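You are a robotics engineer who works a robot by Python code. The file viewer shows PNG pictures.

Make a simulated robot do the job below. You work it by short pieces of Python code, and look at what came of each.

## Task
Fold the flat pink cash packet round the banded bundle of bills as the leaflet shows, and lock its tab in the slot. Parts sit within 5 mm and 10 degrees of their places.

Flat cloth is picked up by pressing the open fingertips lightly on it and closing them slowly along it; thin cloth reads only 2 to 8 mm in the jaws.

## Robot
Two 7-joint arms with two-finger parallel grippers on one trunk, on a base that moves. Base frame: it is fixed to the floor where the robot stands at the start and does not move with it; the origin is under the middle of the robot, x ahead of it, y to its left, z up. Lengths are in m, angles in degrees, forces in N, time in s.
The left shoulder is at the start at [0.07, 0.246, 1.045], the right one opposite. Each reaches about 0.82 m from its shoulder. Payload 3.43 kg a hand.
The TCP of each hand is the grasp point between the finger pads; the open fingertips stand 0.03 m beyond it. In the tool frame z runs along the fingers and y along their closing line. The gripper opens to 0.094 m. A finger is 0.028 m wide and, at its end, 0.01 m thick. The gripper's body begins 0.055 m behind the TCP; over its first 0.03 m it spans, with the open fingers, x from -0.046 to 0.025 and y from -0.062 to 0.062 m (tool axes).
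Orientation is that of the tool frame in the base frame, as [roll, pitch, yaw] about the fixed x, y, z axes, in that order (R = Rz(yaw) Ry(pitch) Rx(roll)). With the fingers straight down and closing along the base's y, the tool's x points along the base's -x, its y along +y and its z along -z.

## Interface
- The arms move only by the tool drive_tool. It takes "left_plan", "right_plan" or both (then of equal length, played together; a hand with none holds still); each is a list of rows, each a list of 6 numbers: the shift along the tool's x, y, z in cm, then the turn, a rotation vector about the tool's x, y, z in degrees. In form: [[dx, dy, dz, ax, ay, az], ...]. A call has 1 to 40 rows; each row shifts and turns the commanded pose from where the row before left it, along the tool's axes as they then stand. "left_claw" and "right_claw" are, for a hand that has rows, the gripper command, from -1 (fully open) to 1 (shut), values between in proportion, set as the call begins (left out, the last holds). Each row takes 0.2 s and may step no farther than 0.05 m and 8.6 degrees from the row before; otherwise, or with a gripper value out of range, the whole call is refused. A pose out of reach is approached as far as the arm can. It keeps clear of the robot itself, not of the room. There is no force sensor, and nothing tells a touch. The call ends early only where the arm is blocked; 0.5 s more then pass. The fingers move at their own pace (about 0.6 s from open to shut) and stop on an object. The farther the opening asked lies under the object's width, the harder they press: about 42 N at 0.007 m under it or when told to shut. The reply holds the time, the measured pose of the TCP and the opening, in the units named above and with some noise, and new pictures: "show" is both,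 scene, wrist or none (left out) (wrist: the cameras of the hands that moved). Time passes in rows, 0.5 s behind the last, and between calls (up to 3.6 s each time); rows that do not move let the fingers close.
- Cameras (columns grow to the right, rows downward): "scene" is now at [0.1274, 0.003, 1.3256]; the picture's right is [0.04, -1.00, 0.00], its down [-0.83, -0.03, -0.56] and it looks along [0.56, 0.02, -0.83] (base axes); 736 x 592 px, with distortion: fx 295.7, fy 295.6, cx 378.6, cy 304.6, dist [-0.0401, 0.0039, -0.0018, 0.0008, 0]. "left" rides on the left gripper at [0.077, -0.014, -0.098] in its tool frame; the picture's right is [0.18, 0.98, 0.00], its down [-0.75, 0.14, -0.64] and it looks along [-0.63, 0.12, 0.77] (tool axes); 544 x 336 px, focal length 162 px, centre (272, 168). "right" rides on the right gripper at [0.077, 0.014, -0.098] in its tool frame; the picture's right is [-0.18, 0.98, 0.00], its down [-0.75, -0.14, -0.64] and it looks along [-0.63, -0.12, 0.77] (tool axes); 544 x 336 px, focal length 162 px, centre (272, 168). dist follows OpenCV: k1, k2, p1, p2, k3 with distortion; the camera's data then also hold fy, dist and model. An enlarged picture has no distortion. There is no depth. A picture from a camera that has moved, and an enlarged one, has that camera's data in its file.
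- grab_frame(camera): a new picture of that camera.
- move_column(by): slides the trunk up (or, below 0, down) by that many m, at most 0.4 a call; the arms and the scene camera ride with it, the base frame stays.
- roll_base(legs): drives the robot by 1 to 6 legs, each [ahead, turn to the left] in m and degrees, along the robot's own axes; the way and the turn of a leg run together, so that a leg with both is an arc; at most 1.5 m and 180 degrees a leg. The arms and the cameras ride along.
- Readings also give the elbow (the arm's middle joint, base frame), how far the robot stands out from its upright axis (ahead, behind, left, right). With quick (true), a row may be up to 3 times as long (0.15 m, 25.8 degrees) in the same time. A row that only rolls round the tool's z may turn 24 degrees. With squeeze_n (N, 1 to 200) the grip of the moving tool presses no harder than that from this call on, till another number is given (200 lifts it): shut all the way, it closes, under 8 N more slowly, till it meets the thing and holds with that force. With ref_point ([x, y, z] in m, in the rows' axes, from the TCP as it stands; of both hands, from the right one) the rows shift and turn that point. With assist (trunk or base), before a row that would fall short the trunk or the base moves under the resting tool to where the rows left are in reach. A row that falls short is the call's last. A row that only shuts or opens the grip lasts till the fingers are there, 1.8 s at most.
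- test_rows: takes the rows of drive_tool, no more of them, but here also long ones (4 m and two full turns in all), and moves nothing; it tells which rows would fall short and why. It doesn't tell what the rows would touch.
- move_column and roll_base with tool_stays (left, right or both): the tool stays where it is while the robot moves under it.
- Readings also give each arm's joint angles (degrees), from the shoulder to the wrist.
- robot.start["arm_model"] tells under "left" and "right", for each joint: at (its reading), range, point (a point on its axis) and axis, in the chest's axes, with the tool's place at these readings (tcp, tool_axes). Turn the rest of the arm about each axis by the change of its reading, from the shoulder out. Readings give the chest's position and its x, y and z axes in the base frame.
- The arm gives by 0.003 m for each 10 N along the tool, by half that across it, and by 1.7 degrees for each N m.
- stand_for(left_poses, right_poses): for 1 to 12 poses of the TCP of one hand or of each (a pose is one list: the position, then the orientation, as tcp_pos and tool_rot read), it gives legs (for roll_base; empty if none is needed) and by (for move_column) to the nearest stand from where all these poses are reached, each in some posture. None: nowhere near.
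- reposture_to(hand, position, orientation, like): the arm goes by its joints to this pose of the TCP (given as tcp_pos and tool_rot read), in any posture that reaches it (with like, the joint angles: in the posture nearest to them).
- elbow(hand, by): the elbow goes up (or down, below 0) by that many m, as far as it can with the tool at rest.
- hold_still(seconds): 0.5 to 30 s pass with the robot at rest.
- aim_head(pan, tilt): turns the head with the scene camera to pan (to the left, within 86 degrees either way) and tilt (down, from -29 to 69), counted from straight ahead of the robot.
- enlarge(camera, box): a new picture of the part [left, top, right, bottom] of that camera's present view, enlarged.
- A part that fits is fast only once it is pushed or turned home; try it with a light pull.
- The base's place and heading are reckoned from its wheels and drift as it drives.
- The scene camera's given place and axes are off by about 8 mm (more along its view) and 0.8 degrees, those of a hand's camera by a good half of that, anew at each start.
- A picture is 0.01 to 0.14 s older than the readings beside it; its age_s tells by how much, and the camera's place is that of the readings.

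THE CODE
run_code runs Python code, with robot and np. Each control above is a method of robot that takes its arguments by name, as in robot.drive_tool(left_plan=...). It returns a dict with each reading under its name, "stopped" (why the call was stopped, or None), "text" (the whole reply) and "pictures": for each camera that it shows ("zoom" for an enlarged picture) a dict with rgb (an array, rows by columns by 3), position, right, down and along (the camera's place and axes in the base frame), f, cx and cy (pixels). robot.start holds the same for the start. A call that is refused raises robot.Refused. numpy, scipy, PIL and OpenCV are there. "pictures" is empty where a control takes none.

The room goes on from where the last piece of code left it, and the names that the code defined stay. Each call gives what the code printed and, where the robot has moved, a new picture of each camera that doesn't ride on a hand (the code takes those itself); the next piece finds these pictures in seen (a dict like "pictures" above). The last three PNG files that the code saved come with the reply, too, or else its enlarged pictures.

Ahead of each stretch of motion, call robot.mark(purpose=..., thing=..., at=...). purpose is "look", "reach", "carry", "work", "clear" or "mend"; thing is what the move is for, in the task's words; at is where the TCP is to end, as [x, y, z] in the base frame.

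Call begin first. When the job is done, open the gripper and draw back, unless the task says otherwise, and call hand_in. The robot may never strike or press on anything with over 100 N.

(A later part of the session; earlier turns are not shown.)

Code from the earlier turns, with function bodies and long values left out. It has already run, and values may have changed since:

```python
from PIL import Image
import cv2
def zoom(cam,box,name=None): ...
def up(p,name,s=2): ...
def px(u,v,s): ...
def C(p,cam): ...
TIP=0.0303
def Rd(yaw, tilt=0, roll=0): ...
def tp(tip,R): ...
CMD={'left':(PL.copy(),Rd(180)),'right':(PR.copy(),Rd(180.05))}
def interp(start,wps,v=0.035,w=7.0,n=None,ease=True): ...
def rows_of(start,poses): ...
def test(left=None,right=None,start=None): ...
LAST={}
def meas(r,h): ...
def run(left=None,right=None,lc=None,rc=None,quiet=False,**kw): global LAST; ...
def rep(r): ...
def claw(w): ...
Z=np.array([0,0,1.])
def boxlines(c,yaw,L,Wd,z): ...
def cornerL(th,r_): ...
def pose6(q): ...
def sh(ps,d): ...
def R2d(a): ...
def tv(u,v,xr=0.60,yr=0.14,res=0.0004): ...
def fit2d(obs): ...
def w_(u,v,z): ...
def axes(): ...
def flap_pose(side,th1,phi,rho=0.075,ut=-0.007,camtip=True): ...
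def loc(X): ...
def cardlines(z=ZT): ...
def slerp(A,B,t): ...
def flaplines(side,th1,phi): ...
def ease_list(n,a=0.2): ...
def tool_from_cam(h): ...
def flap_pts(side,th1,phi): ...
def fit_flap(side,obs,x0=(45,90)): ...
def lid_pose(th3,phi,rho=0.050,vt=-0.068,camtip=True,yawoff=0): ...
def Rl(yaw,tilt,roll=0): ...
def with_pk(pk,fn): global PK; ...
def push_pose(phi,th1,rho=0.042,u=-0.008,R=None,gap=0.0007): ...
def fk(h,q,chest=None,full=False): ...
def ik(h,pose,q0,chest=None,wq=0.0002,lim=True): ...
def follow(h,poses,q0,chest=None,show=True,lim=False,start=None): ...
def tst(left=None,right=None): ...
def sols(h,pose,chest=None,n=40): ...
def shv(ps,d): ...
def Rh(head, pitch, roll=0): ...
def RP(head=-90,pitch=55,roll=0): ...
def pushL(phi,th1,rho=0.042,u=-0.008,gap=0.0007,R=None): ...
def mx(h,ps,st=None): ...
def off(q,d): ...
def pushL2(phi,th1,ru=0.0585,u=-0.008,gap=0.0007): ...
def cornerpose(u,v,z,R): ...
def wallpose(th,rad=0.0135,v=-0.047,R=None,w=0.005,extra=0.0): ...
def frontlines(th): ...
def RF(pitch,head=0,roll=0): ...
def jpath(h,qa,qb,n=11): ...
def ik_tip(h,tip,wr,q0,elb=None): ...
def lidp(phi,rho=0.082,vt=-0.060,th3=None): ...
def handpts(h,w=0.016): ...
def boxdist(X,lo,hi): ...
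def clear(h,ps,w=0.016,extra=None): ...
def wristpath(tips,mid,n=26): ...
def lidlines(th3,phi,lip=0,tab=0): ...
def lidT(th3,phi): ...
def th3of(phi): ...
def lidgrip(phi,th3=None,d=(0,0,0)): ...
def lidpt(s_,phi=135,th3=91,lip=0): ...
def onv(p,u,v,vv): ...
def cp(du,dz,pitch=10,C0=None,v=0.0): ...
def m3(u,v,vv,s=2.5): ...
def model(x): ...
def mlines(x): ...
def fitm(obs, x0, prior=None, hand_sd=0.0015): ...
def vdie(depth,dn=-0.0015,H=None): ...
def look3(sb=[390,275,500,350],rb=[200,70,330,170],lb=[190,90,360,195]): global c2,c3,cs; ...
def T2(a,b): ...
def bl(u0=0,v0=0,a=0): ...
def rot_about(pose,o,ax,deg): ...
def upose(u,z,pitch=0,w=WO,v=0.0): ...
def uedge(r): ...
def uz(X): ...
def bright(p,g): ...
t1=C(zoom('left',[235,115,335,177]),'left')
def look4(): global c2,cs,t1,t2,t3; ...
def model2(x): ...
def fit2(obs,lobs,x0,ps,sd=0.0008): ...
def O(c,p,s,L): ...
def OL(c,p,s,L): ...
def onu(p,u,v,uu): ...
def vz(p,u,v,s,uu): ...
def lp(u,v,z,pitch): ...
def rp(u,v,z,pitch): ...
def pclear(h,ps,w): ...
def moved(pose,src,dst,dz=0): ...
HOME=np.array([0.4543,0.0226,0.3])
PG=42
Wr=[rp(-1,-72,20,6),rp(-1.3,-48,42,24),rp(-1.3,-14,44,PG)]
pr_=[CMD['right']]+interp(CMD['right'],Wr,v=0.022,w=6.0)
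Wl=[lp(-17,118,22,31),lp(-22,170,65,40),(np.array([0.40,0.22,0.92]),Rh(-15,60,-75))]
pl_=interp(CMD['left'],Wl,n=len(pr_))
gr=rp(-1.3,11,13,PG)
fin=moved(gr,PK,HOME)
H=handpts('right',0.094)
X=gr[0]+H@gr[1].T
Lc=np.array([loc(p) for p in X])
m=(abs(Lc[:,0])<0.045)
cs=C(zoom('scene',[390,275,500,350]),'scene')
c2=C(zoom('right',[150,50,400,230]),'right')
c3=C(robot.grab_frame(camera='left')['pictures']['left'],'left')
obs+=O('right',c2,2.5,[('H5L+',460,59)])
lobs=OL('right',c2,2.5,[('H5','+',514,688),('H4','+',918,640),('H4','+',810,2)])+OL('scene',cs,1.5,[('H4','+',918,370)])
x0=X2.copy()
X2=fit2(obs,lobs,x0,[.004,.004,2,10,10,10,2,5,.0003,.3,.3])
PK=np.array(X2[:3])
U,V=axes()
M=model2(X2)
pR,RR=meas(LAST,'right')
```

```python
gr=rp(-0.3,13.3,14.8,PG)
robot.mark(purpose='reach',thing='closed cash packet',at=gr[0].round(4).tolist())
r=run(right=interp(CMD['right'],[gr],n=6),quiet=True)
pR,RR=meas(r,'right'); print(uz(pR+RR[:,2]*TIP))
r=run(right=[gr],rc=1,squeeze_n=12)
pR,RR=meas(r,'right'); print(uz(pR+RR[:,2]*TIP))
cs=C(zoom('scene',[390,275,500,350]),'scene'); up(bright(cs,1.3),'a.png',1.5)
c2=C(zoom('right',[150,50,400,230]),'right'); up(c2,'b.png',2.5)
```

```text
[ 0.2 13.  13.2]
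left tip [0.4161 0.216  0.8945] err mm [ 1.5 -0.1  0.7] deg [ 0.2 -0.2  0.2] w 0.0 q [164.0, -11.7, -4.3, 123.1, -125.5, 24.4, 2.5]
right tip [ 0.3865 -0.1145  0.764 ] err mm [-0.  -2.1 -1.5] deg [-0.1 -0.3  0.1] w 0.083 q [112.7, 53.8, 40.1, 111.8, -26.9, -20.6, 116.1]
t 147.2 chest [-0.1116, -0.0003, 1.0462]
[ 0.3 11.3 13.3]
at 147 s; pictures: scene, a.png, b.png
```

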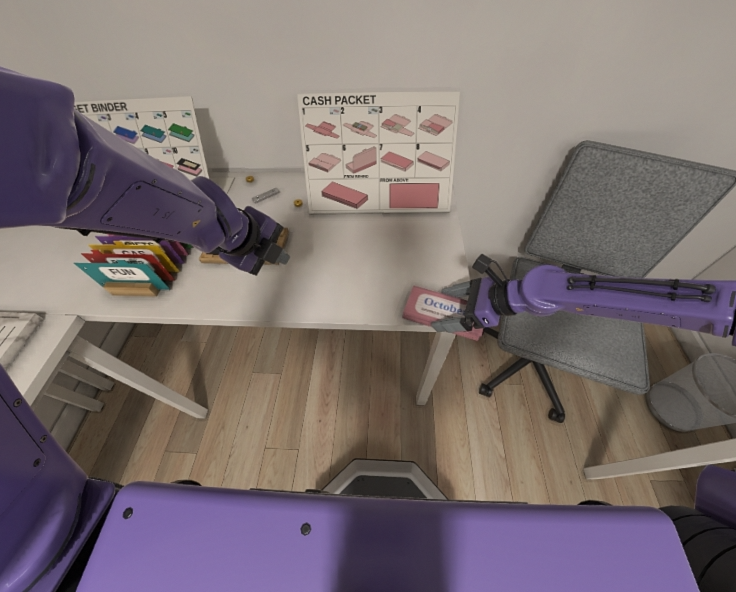

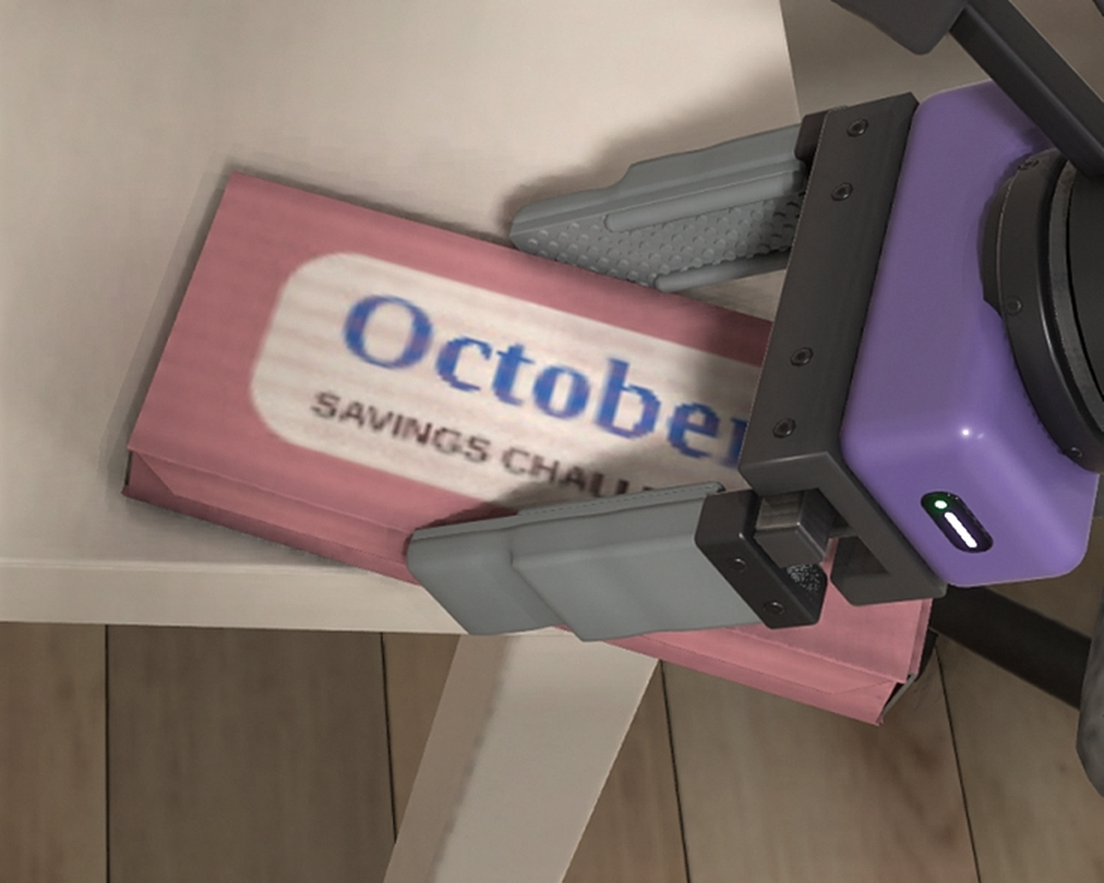

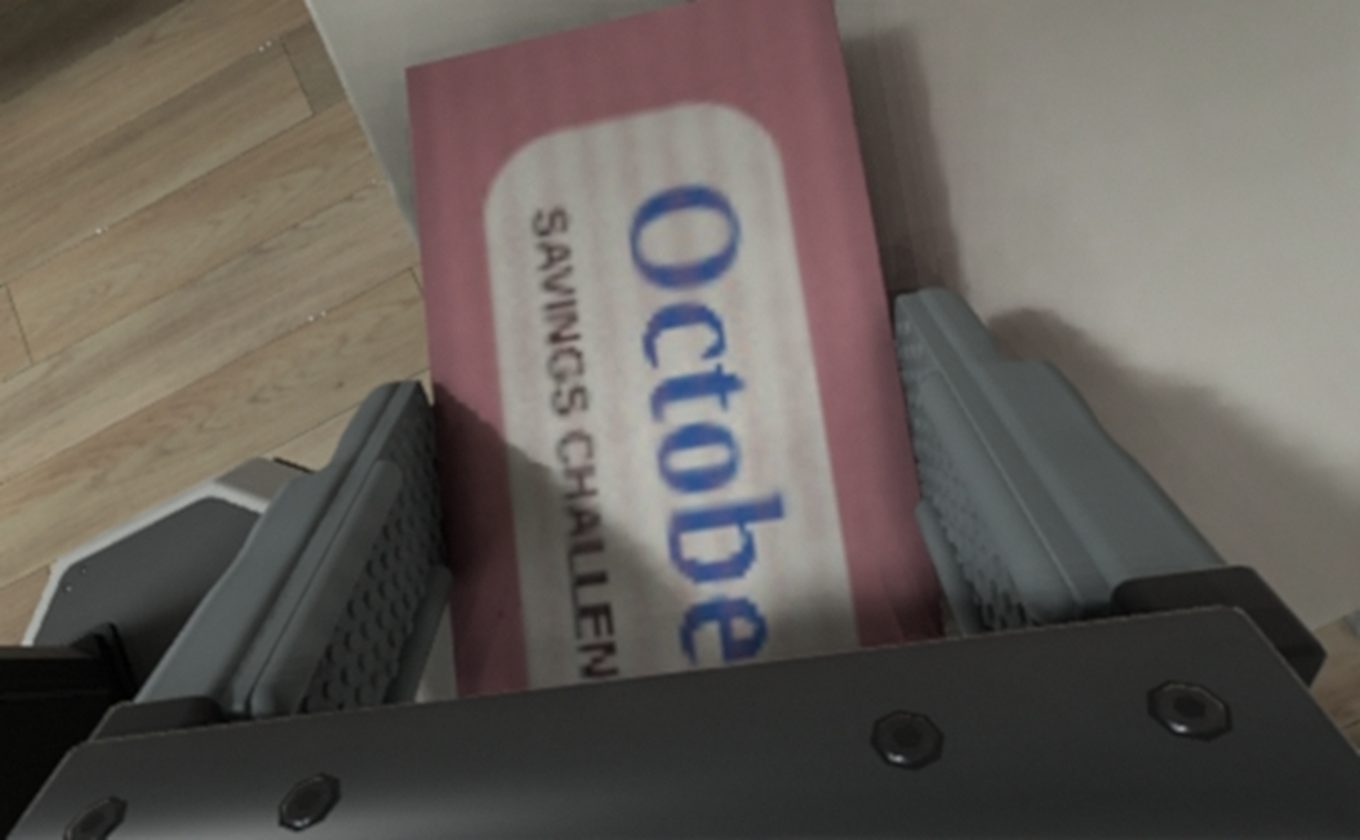

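```python
src=PK+np.r_[0.001*U[:2],0.2]
fin=moved(gr,src,HOME,0.0003)
mid=lambda s,dz: moved(gr,src,src+(HOME-src)*s,dz)
pr_=interp(CMD['right'],[mid(0.03,0.012),mid(0.5,0.020),mid(0.98,0.010),fin],n=18)
print(mx('right',pr_),tst(right=pr_))
robot.mark(purpose='carry',thing='closed cash packet',at=fin[0].round(4).tolist())
r=run(right=pr_)
cs=C(zoom('scene',[315,245,425,320]),'scene'); up(bright(cs,1.3),'a.png',1.5)
c2=C(zoom('right',[150,50,400,230]),'right'); up(c2,'b.png',2.5)
```

```text
(np.float64(1.47), np.float64(1.39)) every row is in reach
left tip [0.4132 0.2159 0.8943] err mm [-1.5 -0.1  0.6] deg [ 0.3 -0.3  0.1] w 0.0 q [164.5, -12.3, -4.5, 123.1, -126.1, 25.4, 2.8]
right tip [0.4526 0.0332 0.7717] err mm [-0.4 -2.7  5.9] deg [ 0.3 -0.5 -0.3] w 0.0826 q [96.7, 24.0, 58.8, 78.1, -11.8, -42.1, 112.7]
t 151.1 chest [-0.1132, -0.0011, 1.0429]
at 151 s; pictures: scene, a.png, b.png
```

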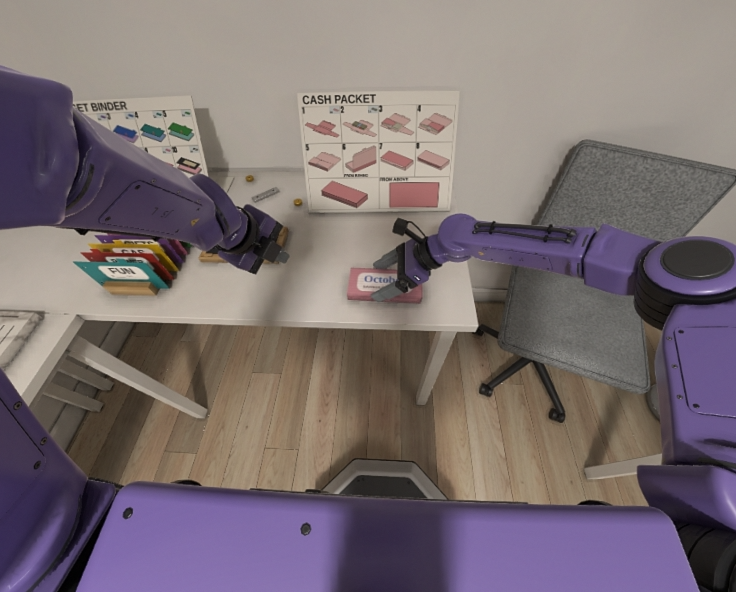

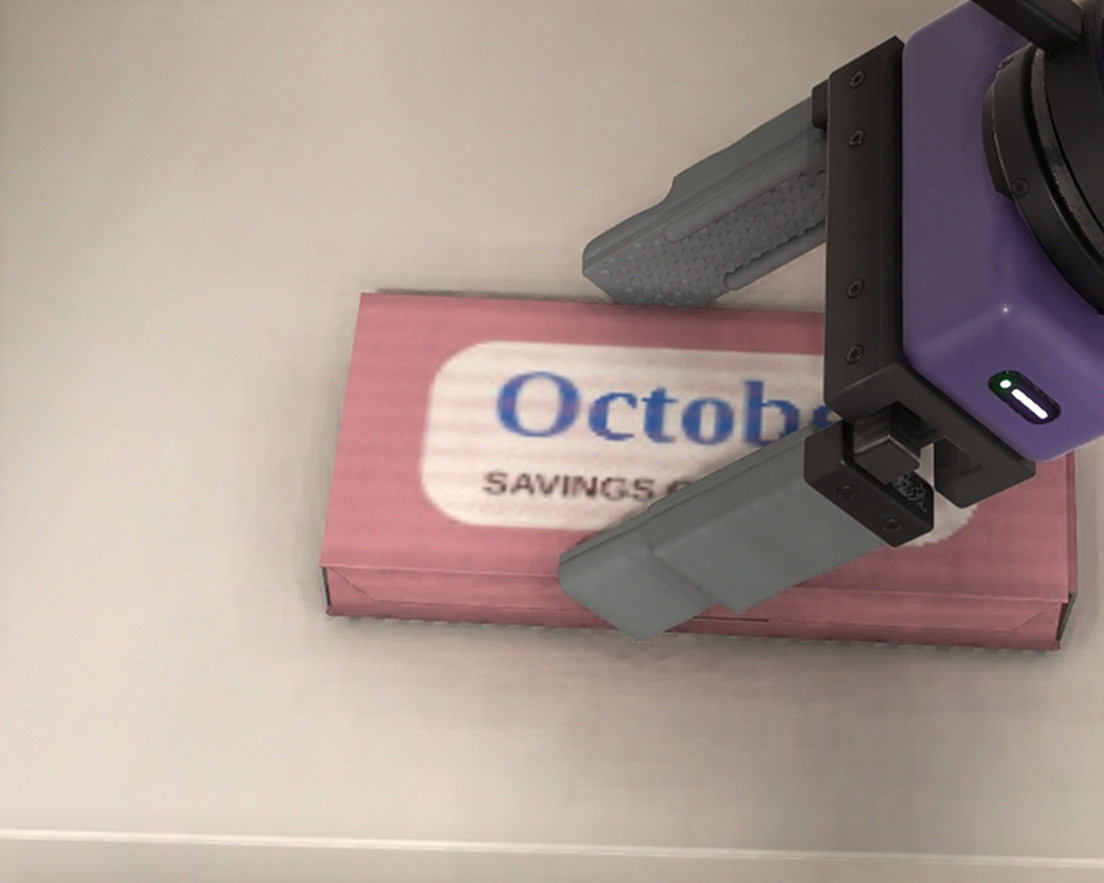

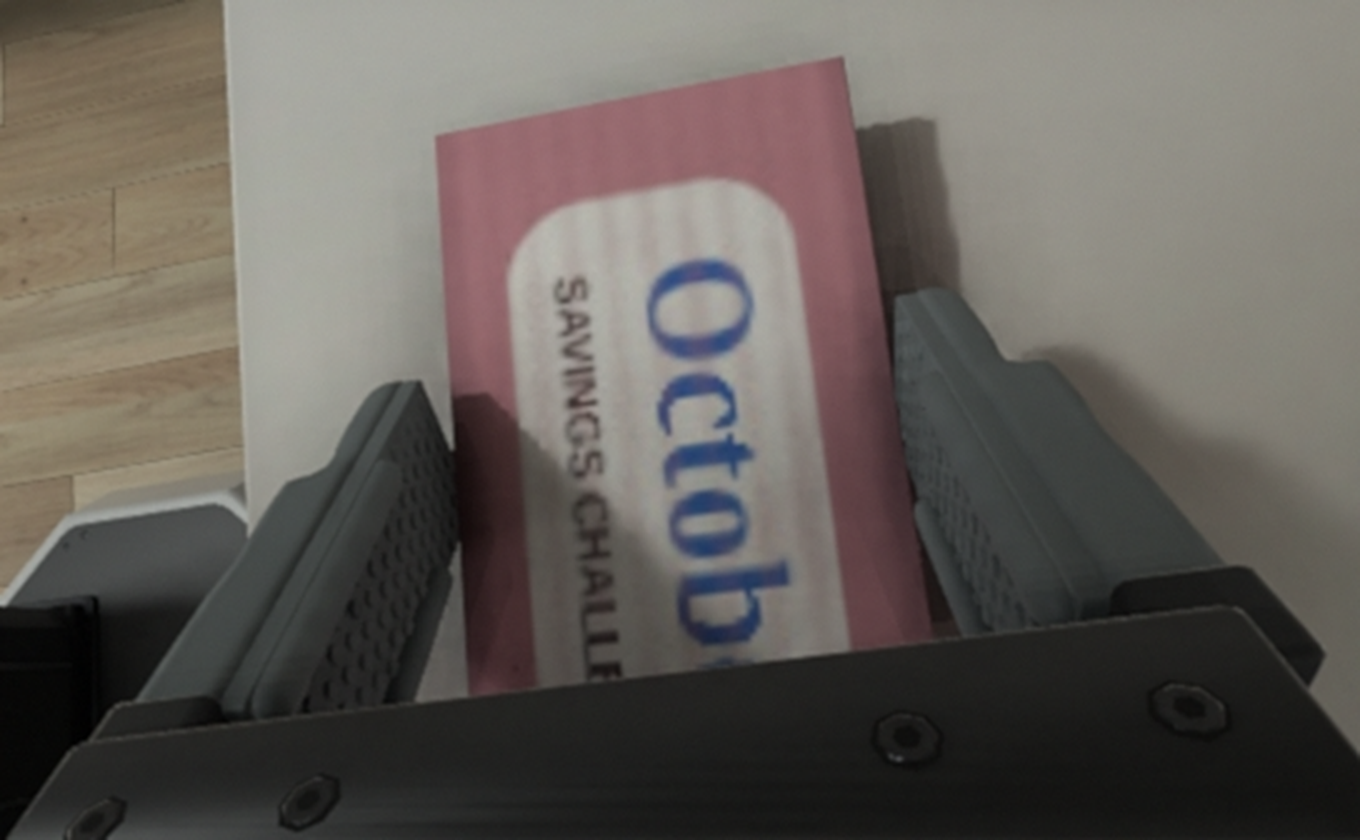

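```python
obs=O('scene',cs,1.5,[('H4L+',361,293),('H5L+',321,563),('lipL+',373,600),('lipR+',1010,632),('H5R+',1069,601),('FL',327,613),('FR',1059,648)])
obs+=O('right',c2,2.5,[('H5L+',436,135),('H4L+',843,57)])
lobs=OL('right',c2,2.5,[('H5','+',470,692),('H4','+',931,638)])+OL('scene',cs,1.5,[('H4','+',822,312)])
x0=X2.copy(); x0[:3]=HOME; x0[8:]=0
X2=fit2(obs,lobs,x0,[.02,.02,5,10,10,10,2,5,.003,3,3]); PK=np.array(X2[:3]); U,V=axes()
print('off home mm',((PK[:2]-HOME[:2])*1000).round(1),(PK[2]-HOME[2]).round(1))
pR,RR=meas(LAST,'right'); print(uz(pR+RR[:,2]*TIP))
z1=C(zoom('scene',[342,282,372,306]),'scene'); up(bright(z1,1.7),'a.png',1.5)
z2=C(zoom('scene',[398,284,428,308]),'scene'); up(bright(z2,1.7),'b.png',1.5)
```

```text
fit [0.4527 0.0122] yaw,th3,phi,lip,tab,wall [ -1.3  87.9 179.9  91.3 102.3  92.4] dz -0.6 tilt [-0.5  0.2] shifts [-0.4 -0.6 -0.2  0.4  0.6  0.2  0.   0.   0. ]
res [-0.3 -0.7 -1.  -0.3  1.   0.2 -0.1 -0.1 -0.2 -0.9 -0.  -0.3  0.2  0.3
  0.2  0.5 -0.1 -0.3 -0.3  0.1 -0.6]
H4C [62.3 21.7]; H5C [-16.2  21.1]; H6C [-15.8   8.1]; tabC [-8.4 10.1]; wallC [-13.7  18.7]; slotTC+ [-14.6  10. ]; slotBC+ [-14.8   4.5]; FC [-14.3  -1. ]; 
off home mm [ -1.6 -10.4] -1.6
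[-0.6 21.  21. ]
at 151 s; pictures: a.png, b.png
```

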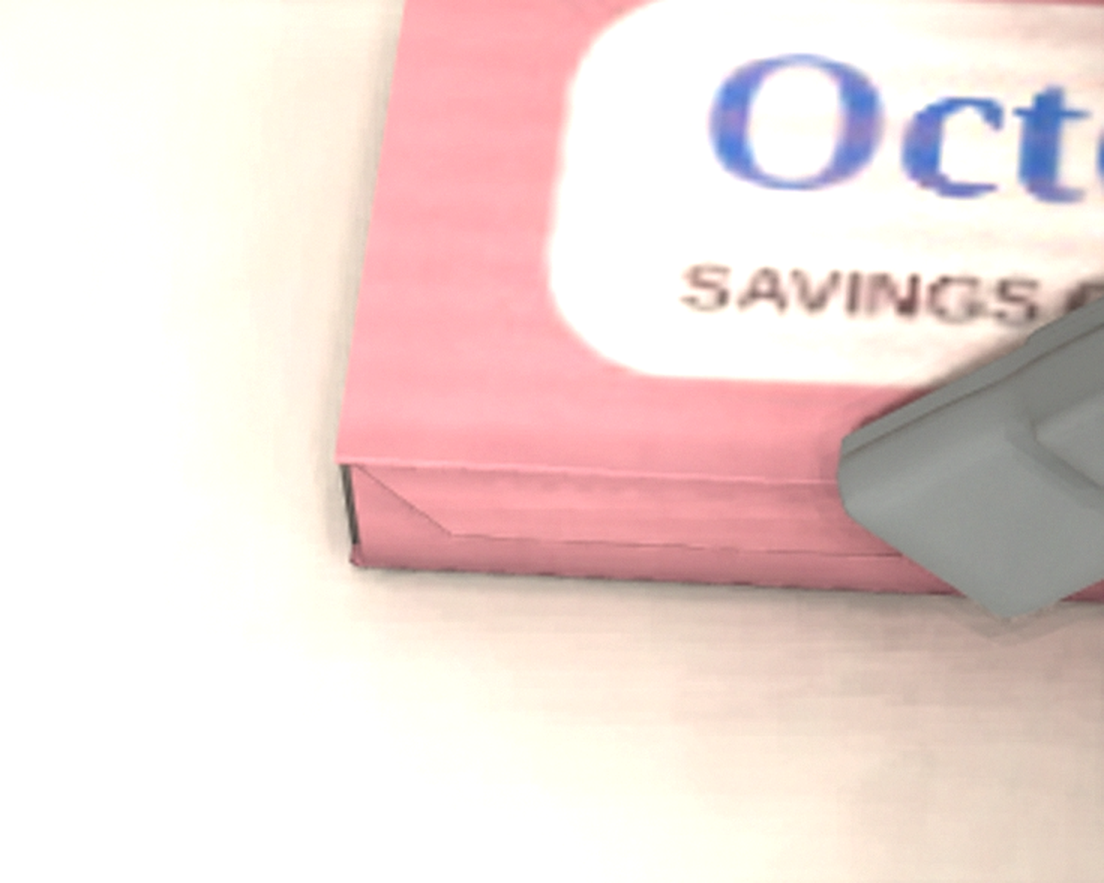

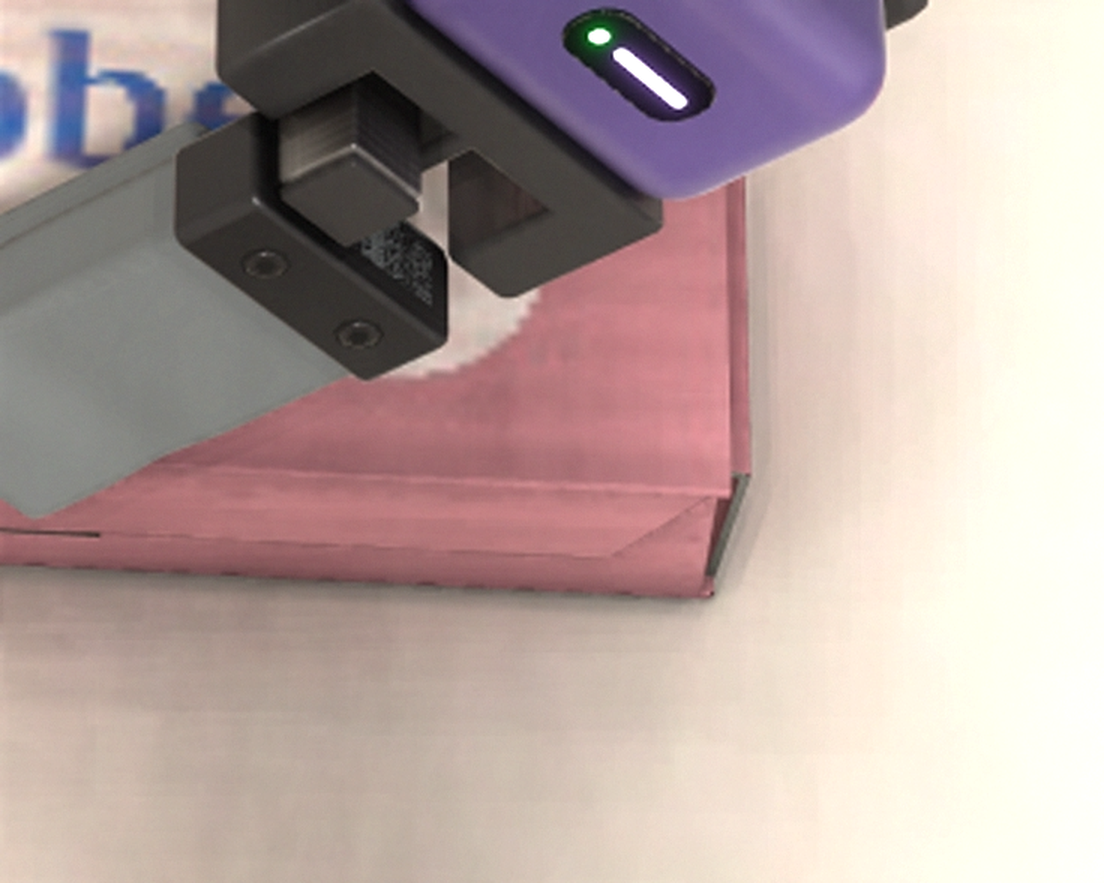

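```python
c0=CMD['right']
u1=off(c0,0.0062*Z); f2=moved(u1,PK,HOME+np.array([0,0.0005,0]))
robot.mark(purpose='carry',thing='closed cash packet',at=f2[0].round(4).tolist())
r=run(right=interp(c0,[off(moved(c0,PK,PK+(HOME-PK)*0.1),0.0058*Z),f2],n=6))
cs=C(zoom('scene',[315,245,425,320]),'scene'); up(bright(cs,1.3),'a.png',1.5)
c2=C(zoom('right',[150,50,400,230]),'right'); up(c2,'b.png',2.5)
```

```text
left tip [0.4137 0.2161 0.8936] err mm [-0.9 -0.  -0.2] deg [ 0.3 -0.2  0.2] w 0.0 q [164.6, -12.4, -4.5, 123.1, -126.1, 25.5, 2.9]
right tip [0.4536 0.0449 0.7722] err mm [-0.3 -1.9  0.2] deg [-0.1 -0.5 -0.2] w 0.0825 q [96.4, 21.6, 59.2, 75.7, -10.9, -44.1, 112.8]
t 152.7 chest [-0.1128, -0.001, 1.041]
at 153 s; pictures: scene, a.png, b.png
```

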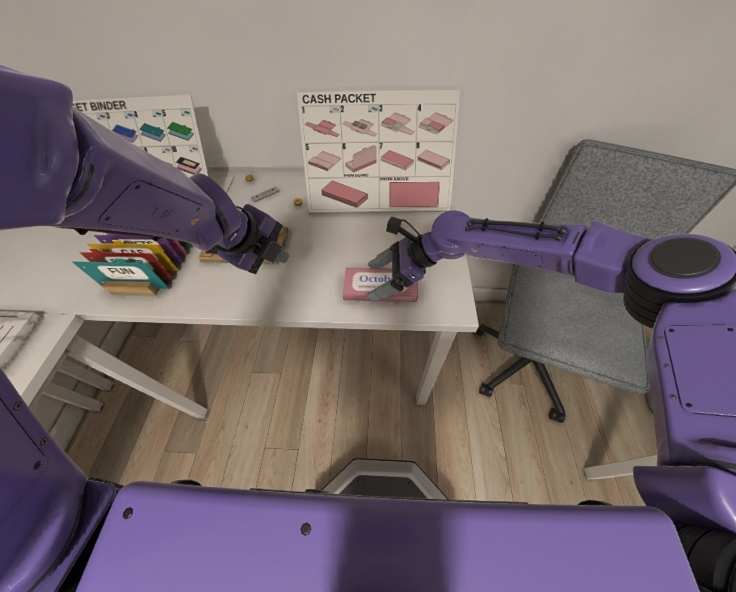

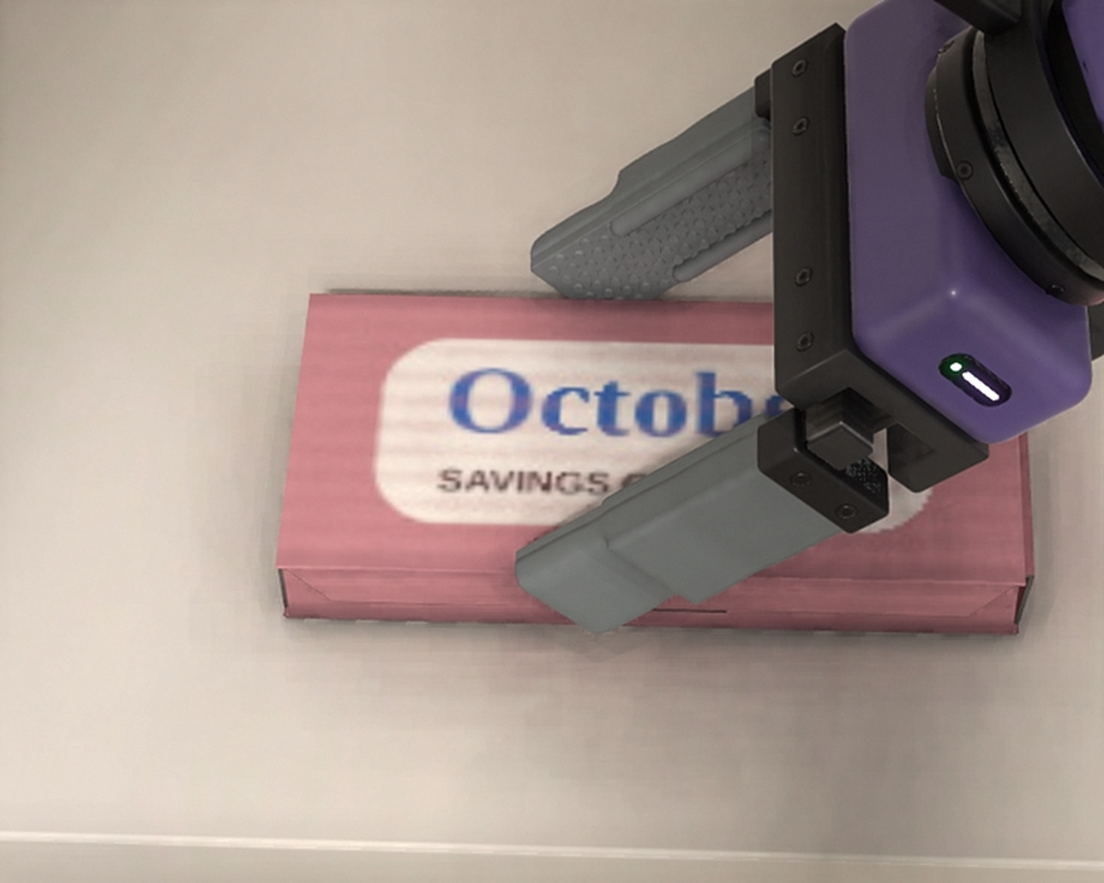

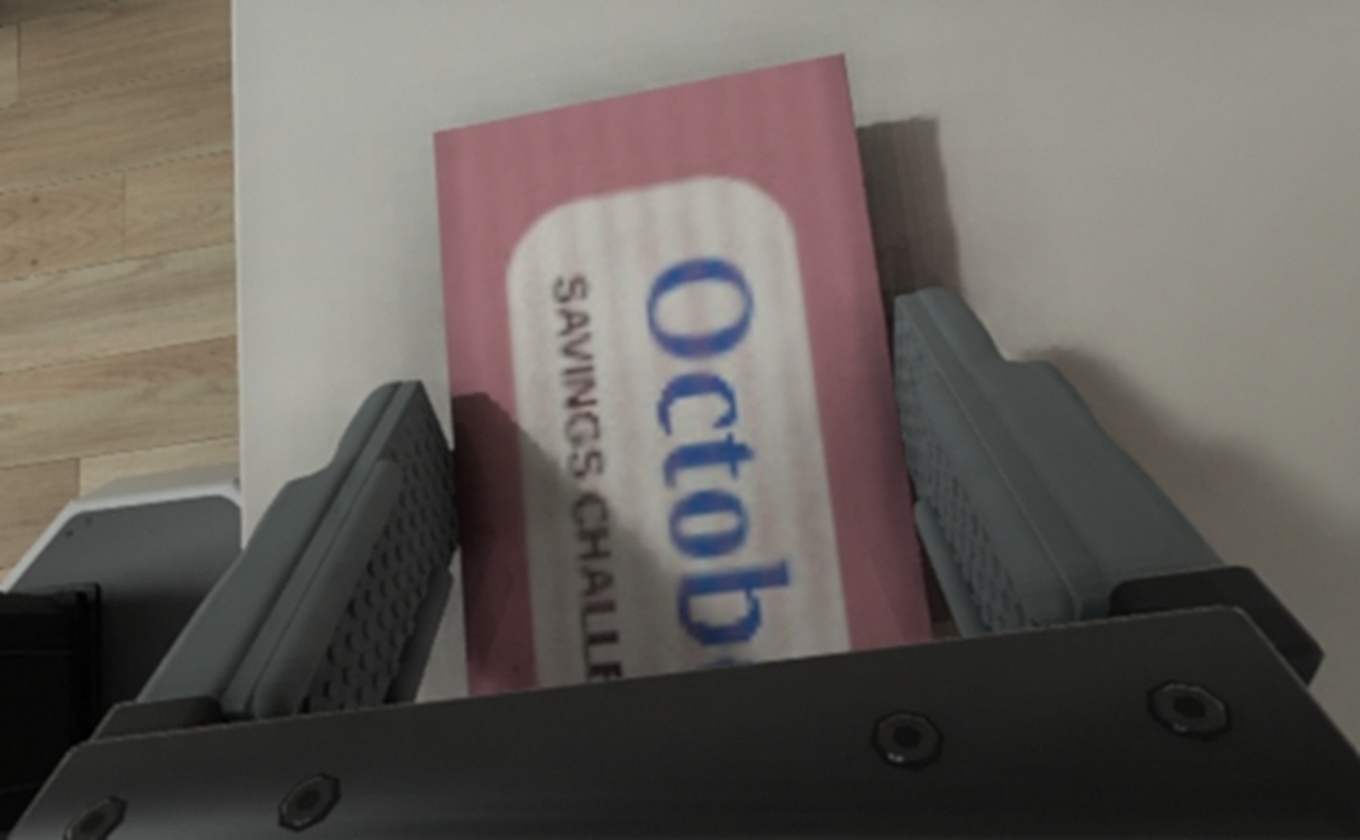

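```python
im=np.array(t1['rgb']).astype(float)
sub=im[45:240,220:320]
Image.fromarray(np.clip(cv2.GaussianBlur(sub,(0,0),1.0)*8,0,255).astype(np.uint8)).resize((400,780),Image.LANCZOS).save('a.png')
A=np.array(px(722,146,2.5));B=np.array(px(608,570,2.5))
for t in np.linspace(0,1,19):
    c=A+(B-A)*t; print(round(18-36*t),im[int(c[1])-2:int(c[1])+3,int(c[0])-2:int(c[0])+3].mean((0,1)).round(0),end='; ')
```

```text
18 [22. 11. 11.]; 16 [11.  5.  4.]; 14 [11.  5.  4.]; 12 [11.  6.  5.]; 10 [11.  6.  5.]; 8 [11.  6.  5.]; 6 [11.  6.  5.]; 4 [11.  6.  5.]; 2 [11.  6.  5.]; 0 [11.  5.  4.]; -2 [11.  5.  4.]; -4 [10.  5.  4.]; -6 [10.  4.  4.]; -8 [10.  4.  4.]; -10 [9. 4. 3.]; -12 [8. 4. 3.]; -14 [7. 3. 2.]; -16 [6. 3. 2.]; -18 [13.  7.  6.];
at 153 s; pictures: a.png
```

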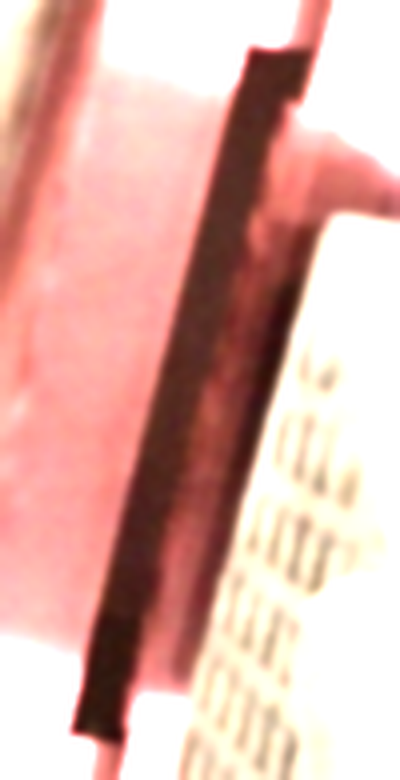

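```python
PK=HOME.copy(); U,V=axes()
c0=CMD['right']
Wr=[off(c0,np.array([0,-0.012,0.035])),(np.array([0.44,-0.07,0.88]),Rh(80,48,0)),(np.array([0.42,-0.17,0.92]),Rh(68,52,0))]
pr_=[c0,c0]+interp(c0,Wr,n=14)
RLk=Rh(-18,17,-90); lf=tp(np.array([0.325,0.022,0.787]),RLk)
Wl=[(np.array([0.335,0.13,0.855]),Rh(-17,40,-84)),lf]
pl_=interp(CMD['left'],Wl,n=16)
print(mx('right',pr_),mx('left',pl_),tst(left=pl_,right=pr_))
print(clear('left',pl_,0.094)[0],pclear('left',pl_,0.094),pclear('right',pr_,0.094))
cam=lf[0]+RLk@np.array([0.077,-0.014,-0.098]); S=w_(-0.040,0,0.758); d=S-cam
print(cam.round(3),np.linalg.norm(d).round(3),np.degrees(np.arctan2(d[1],d[0])).round(),np.degrees(np.arcsin(d[2]/np.linalg.norm(d))).round())
dt=RLk.T@d; print('pixel',272+162*(dt@[.18,.98,0])/(dt@[-.63,.12,.77]),168+162*(dt@[-.75,.14,-.64])/(dt@[-.63,.12,.77]))
q=follow('left',Wl,LAST['left_joint angles'],start=CMD['left'])
q=follow('right',Wr,LAST['right_joint angles'],start=CMD['right'])
```

```text
(np.float64(2.37), np.float64(2.91)) (np.float64(1.96), np.float64(3.81)) every row is in reach
[112. 106.  97.  86.  76.  67.  58.  50.  43.  38.  35.  34.  34.  35.
  36.  36.] [150, 143, 132, 119, 108, 99, 92, 89, 85, 84, 86, 89, 89, 89, 89, 89] [3, 3, 3, 5, 20, 35, 47, 58, 67, 78, 89, 101, 116, 129, 138, 141]
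[0.228 0.134 0.811] 0.224 -31.0 -14.0
pixel 273.6328467996416 86.08703764158136
0 [162. -23.  14. 143. -23.  44. -82.] 0.0 elbow [0.07 0.13 1.28]
1 [ 128.  -23.   29.  135.  -13.  103. -128.] 0.0 elbow [0.18 0.12 1.18]
0 [101.  24.  59.  78. -10. -47. 116.] 0.0 elbow [ 0.23 -0.34  1.08]
1 [117.  38.  51.  96. -21. -43. 134.] 0.0 elbow [ 0.18 -0.41  1.14]
2 [135.  51.  39. 107. -28. -47. 148.] 0.0 elbow [ 0.11 -0.46  1.16]
at 153 s; pictures: scene
```

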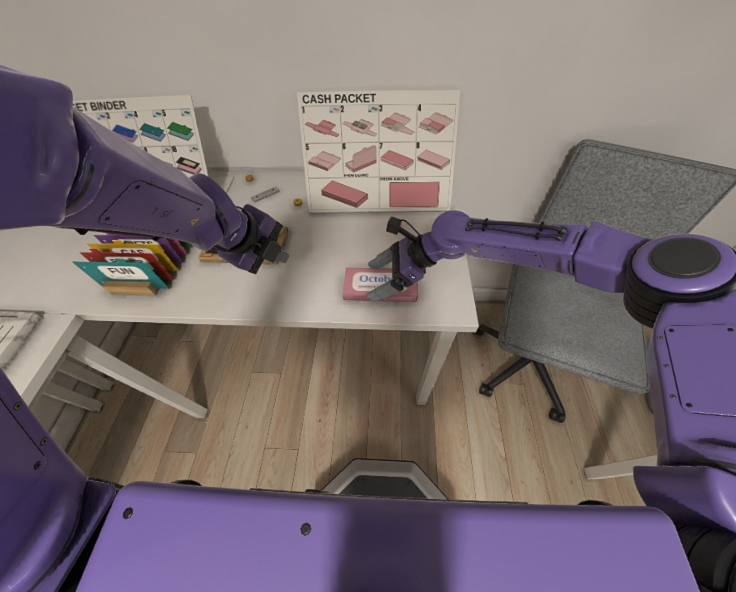

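```python
RRk=Rh(43,12,-90); rf=tp(np.array([0.324,-0.045,0.782]),RRk)
Wr=[off(c0,np.array([0,-0.012,0.036])),(np.array([0.385,-0.045,0.86]),Rh(76,32,-28)),(np.array([0.315,-0.065,0.835]),Rh(55,19,-68)),rf]
pr_=[c0,c0]+interp(c0,Wr,v=0.028,w=7.5)
print(len(pr_),mx('right',pr_),tst(right=pr_))
print(clear('right',pr_,0.094)[0],pclear('right',pr_,0.094))
cam=rf[0]+RRk@np.array([0.077,0.014,-0.098]); d=S-cam
print(cam.round(3),np.linalg.norm(d).round(3),np.degrees(np.arctan2(d[1],d[0])).round(),np.degrees(np.arcsin(d[2]/np.linalg.norm(d))).round())
dt=RRk.T@d; print('pixel',272+162*(dt@[-.18,.98,0])/(dt@[-.63,-.12,.77]),168+162*(dt@[-.75,-.14,-.64])/(dt@[-.63,-.12,.77]))
q=follow('right',Wr,LAST['right_joint angles'],start=CMD['right'])
```

```text
20 (np.float64(3.11), np.float64(6.74)) every row is in reach
[12. 12. 16. 27. 43. 53. 58. 62. 61. 58. 55. 52. 50. 47. 42. 36. 31. 28.
 26. 26.] [3, 3, 3, 4, 19, 29, 41, 57, 70, 76, 81, 87, 91, 93, 93, 91, 90, 88, 86, 86]
[ 0.182 -0.072  0.822] 0.259 22.0 -14.0
pixel 273.4341329272149 110.81905409293942
0 [101.  24.  59.  78. -10. -47. 116.] 0.0 elbow [ 0.23 -0.34  1.08]
1 [106.  50.  58. 112. -29. -21.  97.] 0.0 elbow [ 0.16 -0.45  1.08]
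2 [113.  56.  36. 135. -53.  30.  53.] 0.0 elbow [ 0.13 -0.48  1.09]
3 [ 93.  51.  40. 133. -65.  58.  19.] 0.0 elbow [ 0.15 -0.46  1.03]
at 153 s; pictures: scene
```

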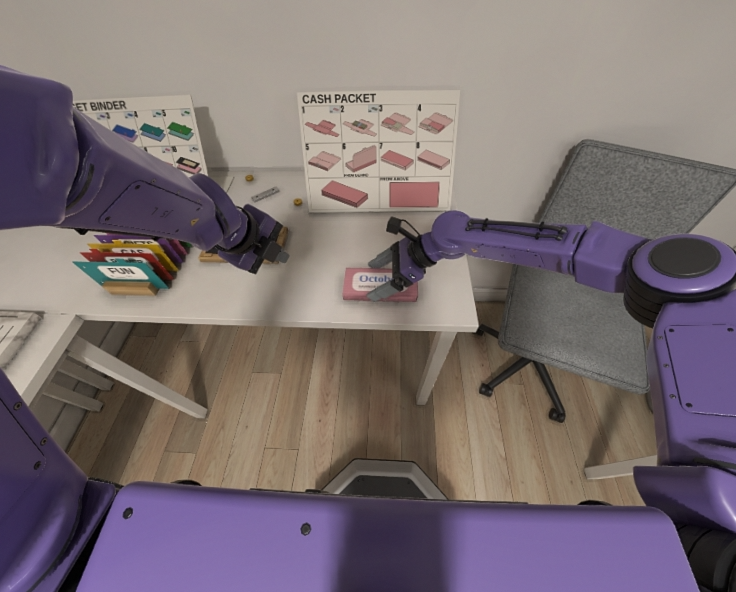

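```python
robot.mark(purpose='clear',thing='closed cash packet',at=rf[0].round(4).tolist())
r=run(right=pr_,left=[CMD['left']]*len(pr_),rc=-1,lc=-1)
cs=C(zoom('scene',[325,245,435,320]),'scene'); up(bright(cs,1.3),'a.png',1.5)
c2=C(zoom('right',[195,60,355,165]),'right'); up(bright(c2,1.3),'b.png',2.5)
fr=[C(zoom('right',[243,92,303,130]),'right') for _ in range(8)]
t4=dict(fr[0]); t4['rgb']=np.mean([np.array(f['rgb'],float) for f in fr],0); up(bright(t4,3),'c.png',2.5)
```

```text
left tip [0.414  0.2161 0.8935] err mm [-0.6  0.  -0.3] deg [ 0.3 -0.1  0.2] w 0.0941 q [164.0, -11.8, -4.3, 123.1, -125.5, 24.5, 2.5]
right tip [ 0.3238 -0.0451  0.7803] err mm [-0.2 -0.1 -1.7] deg [-0.1 -0.2 -0.2] w 0.0936 q [101.5, 41.1, 29.6, 132.6, -67.8, 68.9, 24.1]
t 157.7 chest [-0.1123, 0.0001, 1.0457]
at 158 s; pictures: scene, a.png, b.png, c.png
```

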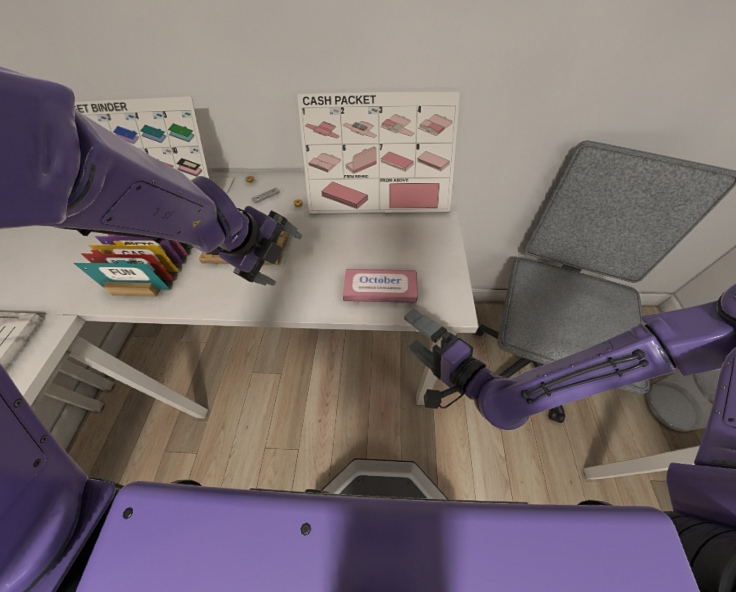

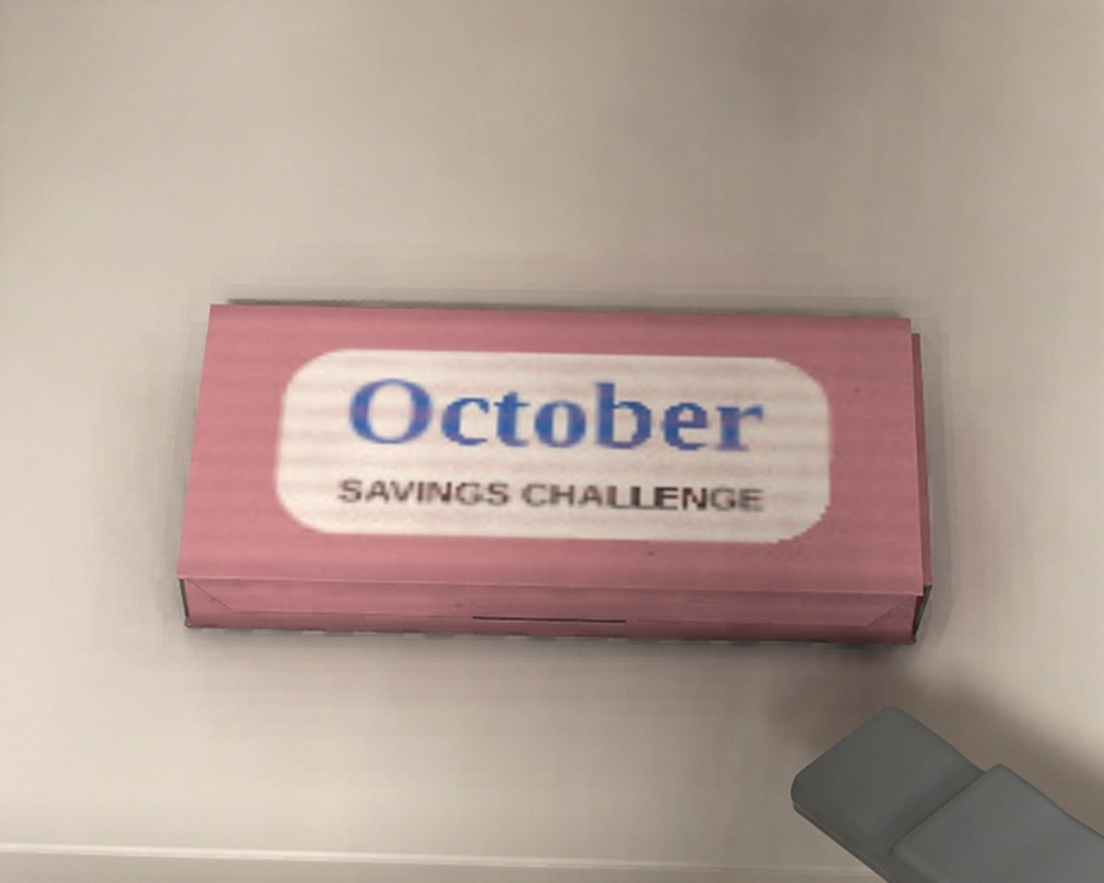

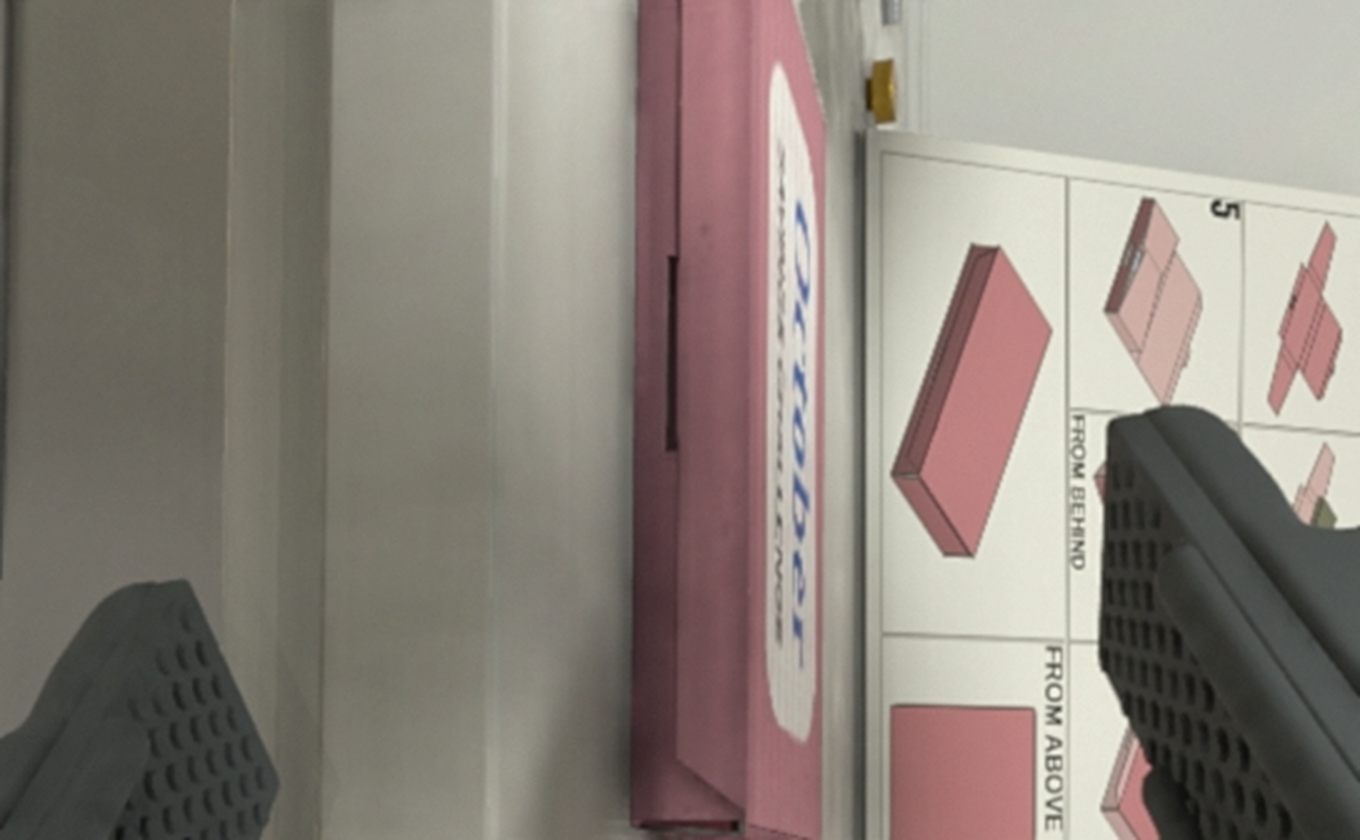

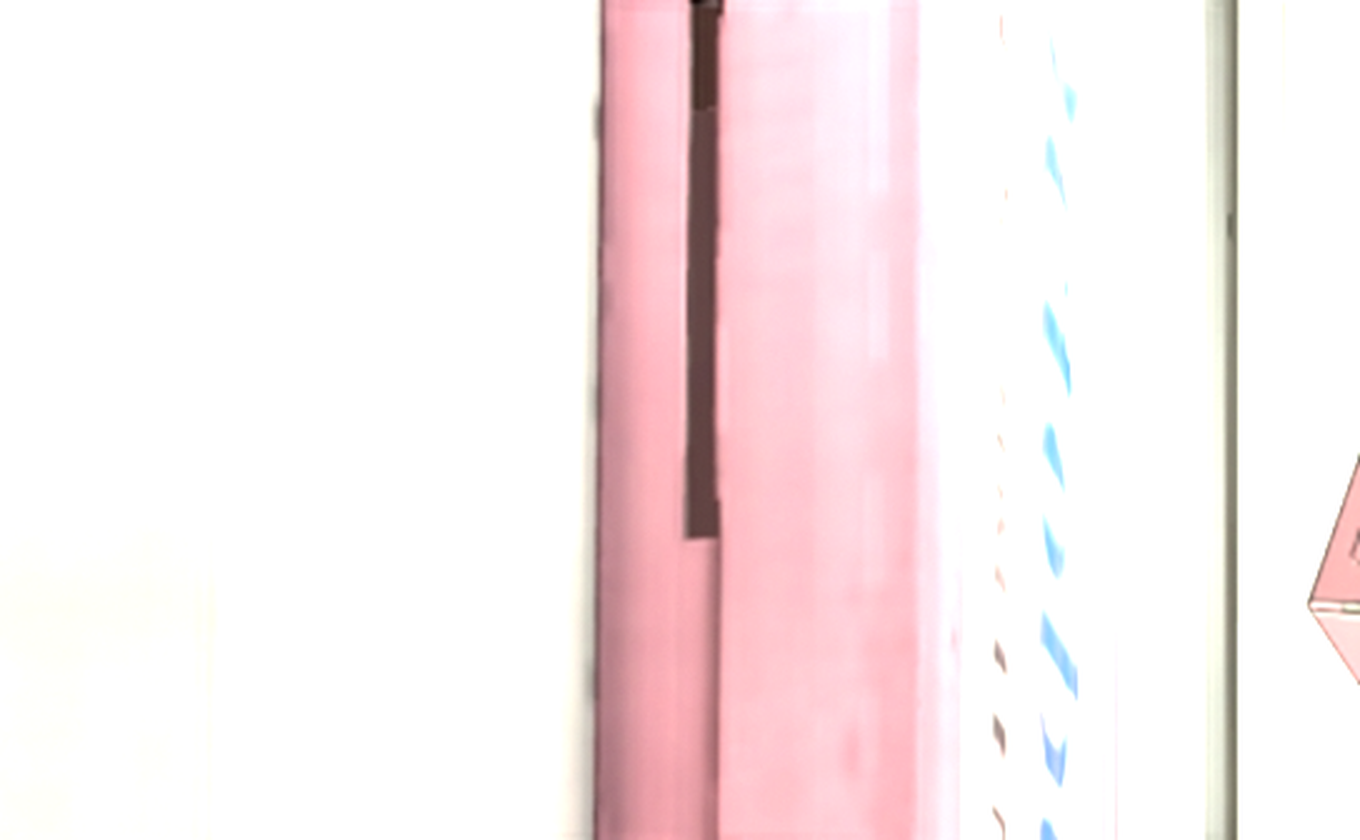

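```python
fr=[C(zoom('right',[240,80,320,130]),'right') for _ in range(8)]
t4=dict(fr[0]); t4['rgb']=np.mean([np.array(f['rgb'],float) for f in fr],0); up(bright(t4,2.2),'a.png',2.5)
t5=C(zoom('right',[240,135,320,185]),'right'); up(bright(t5,1.8),'b.png',2.5)
t6=C(zoom('right',[235,15,325,70]),'right'); up(bright(t6,1.6),'c.png',2.5)
```

```text
at 158 s; pictures: a.png, b.png, c.png
```

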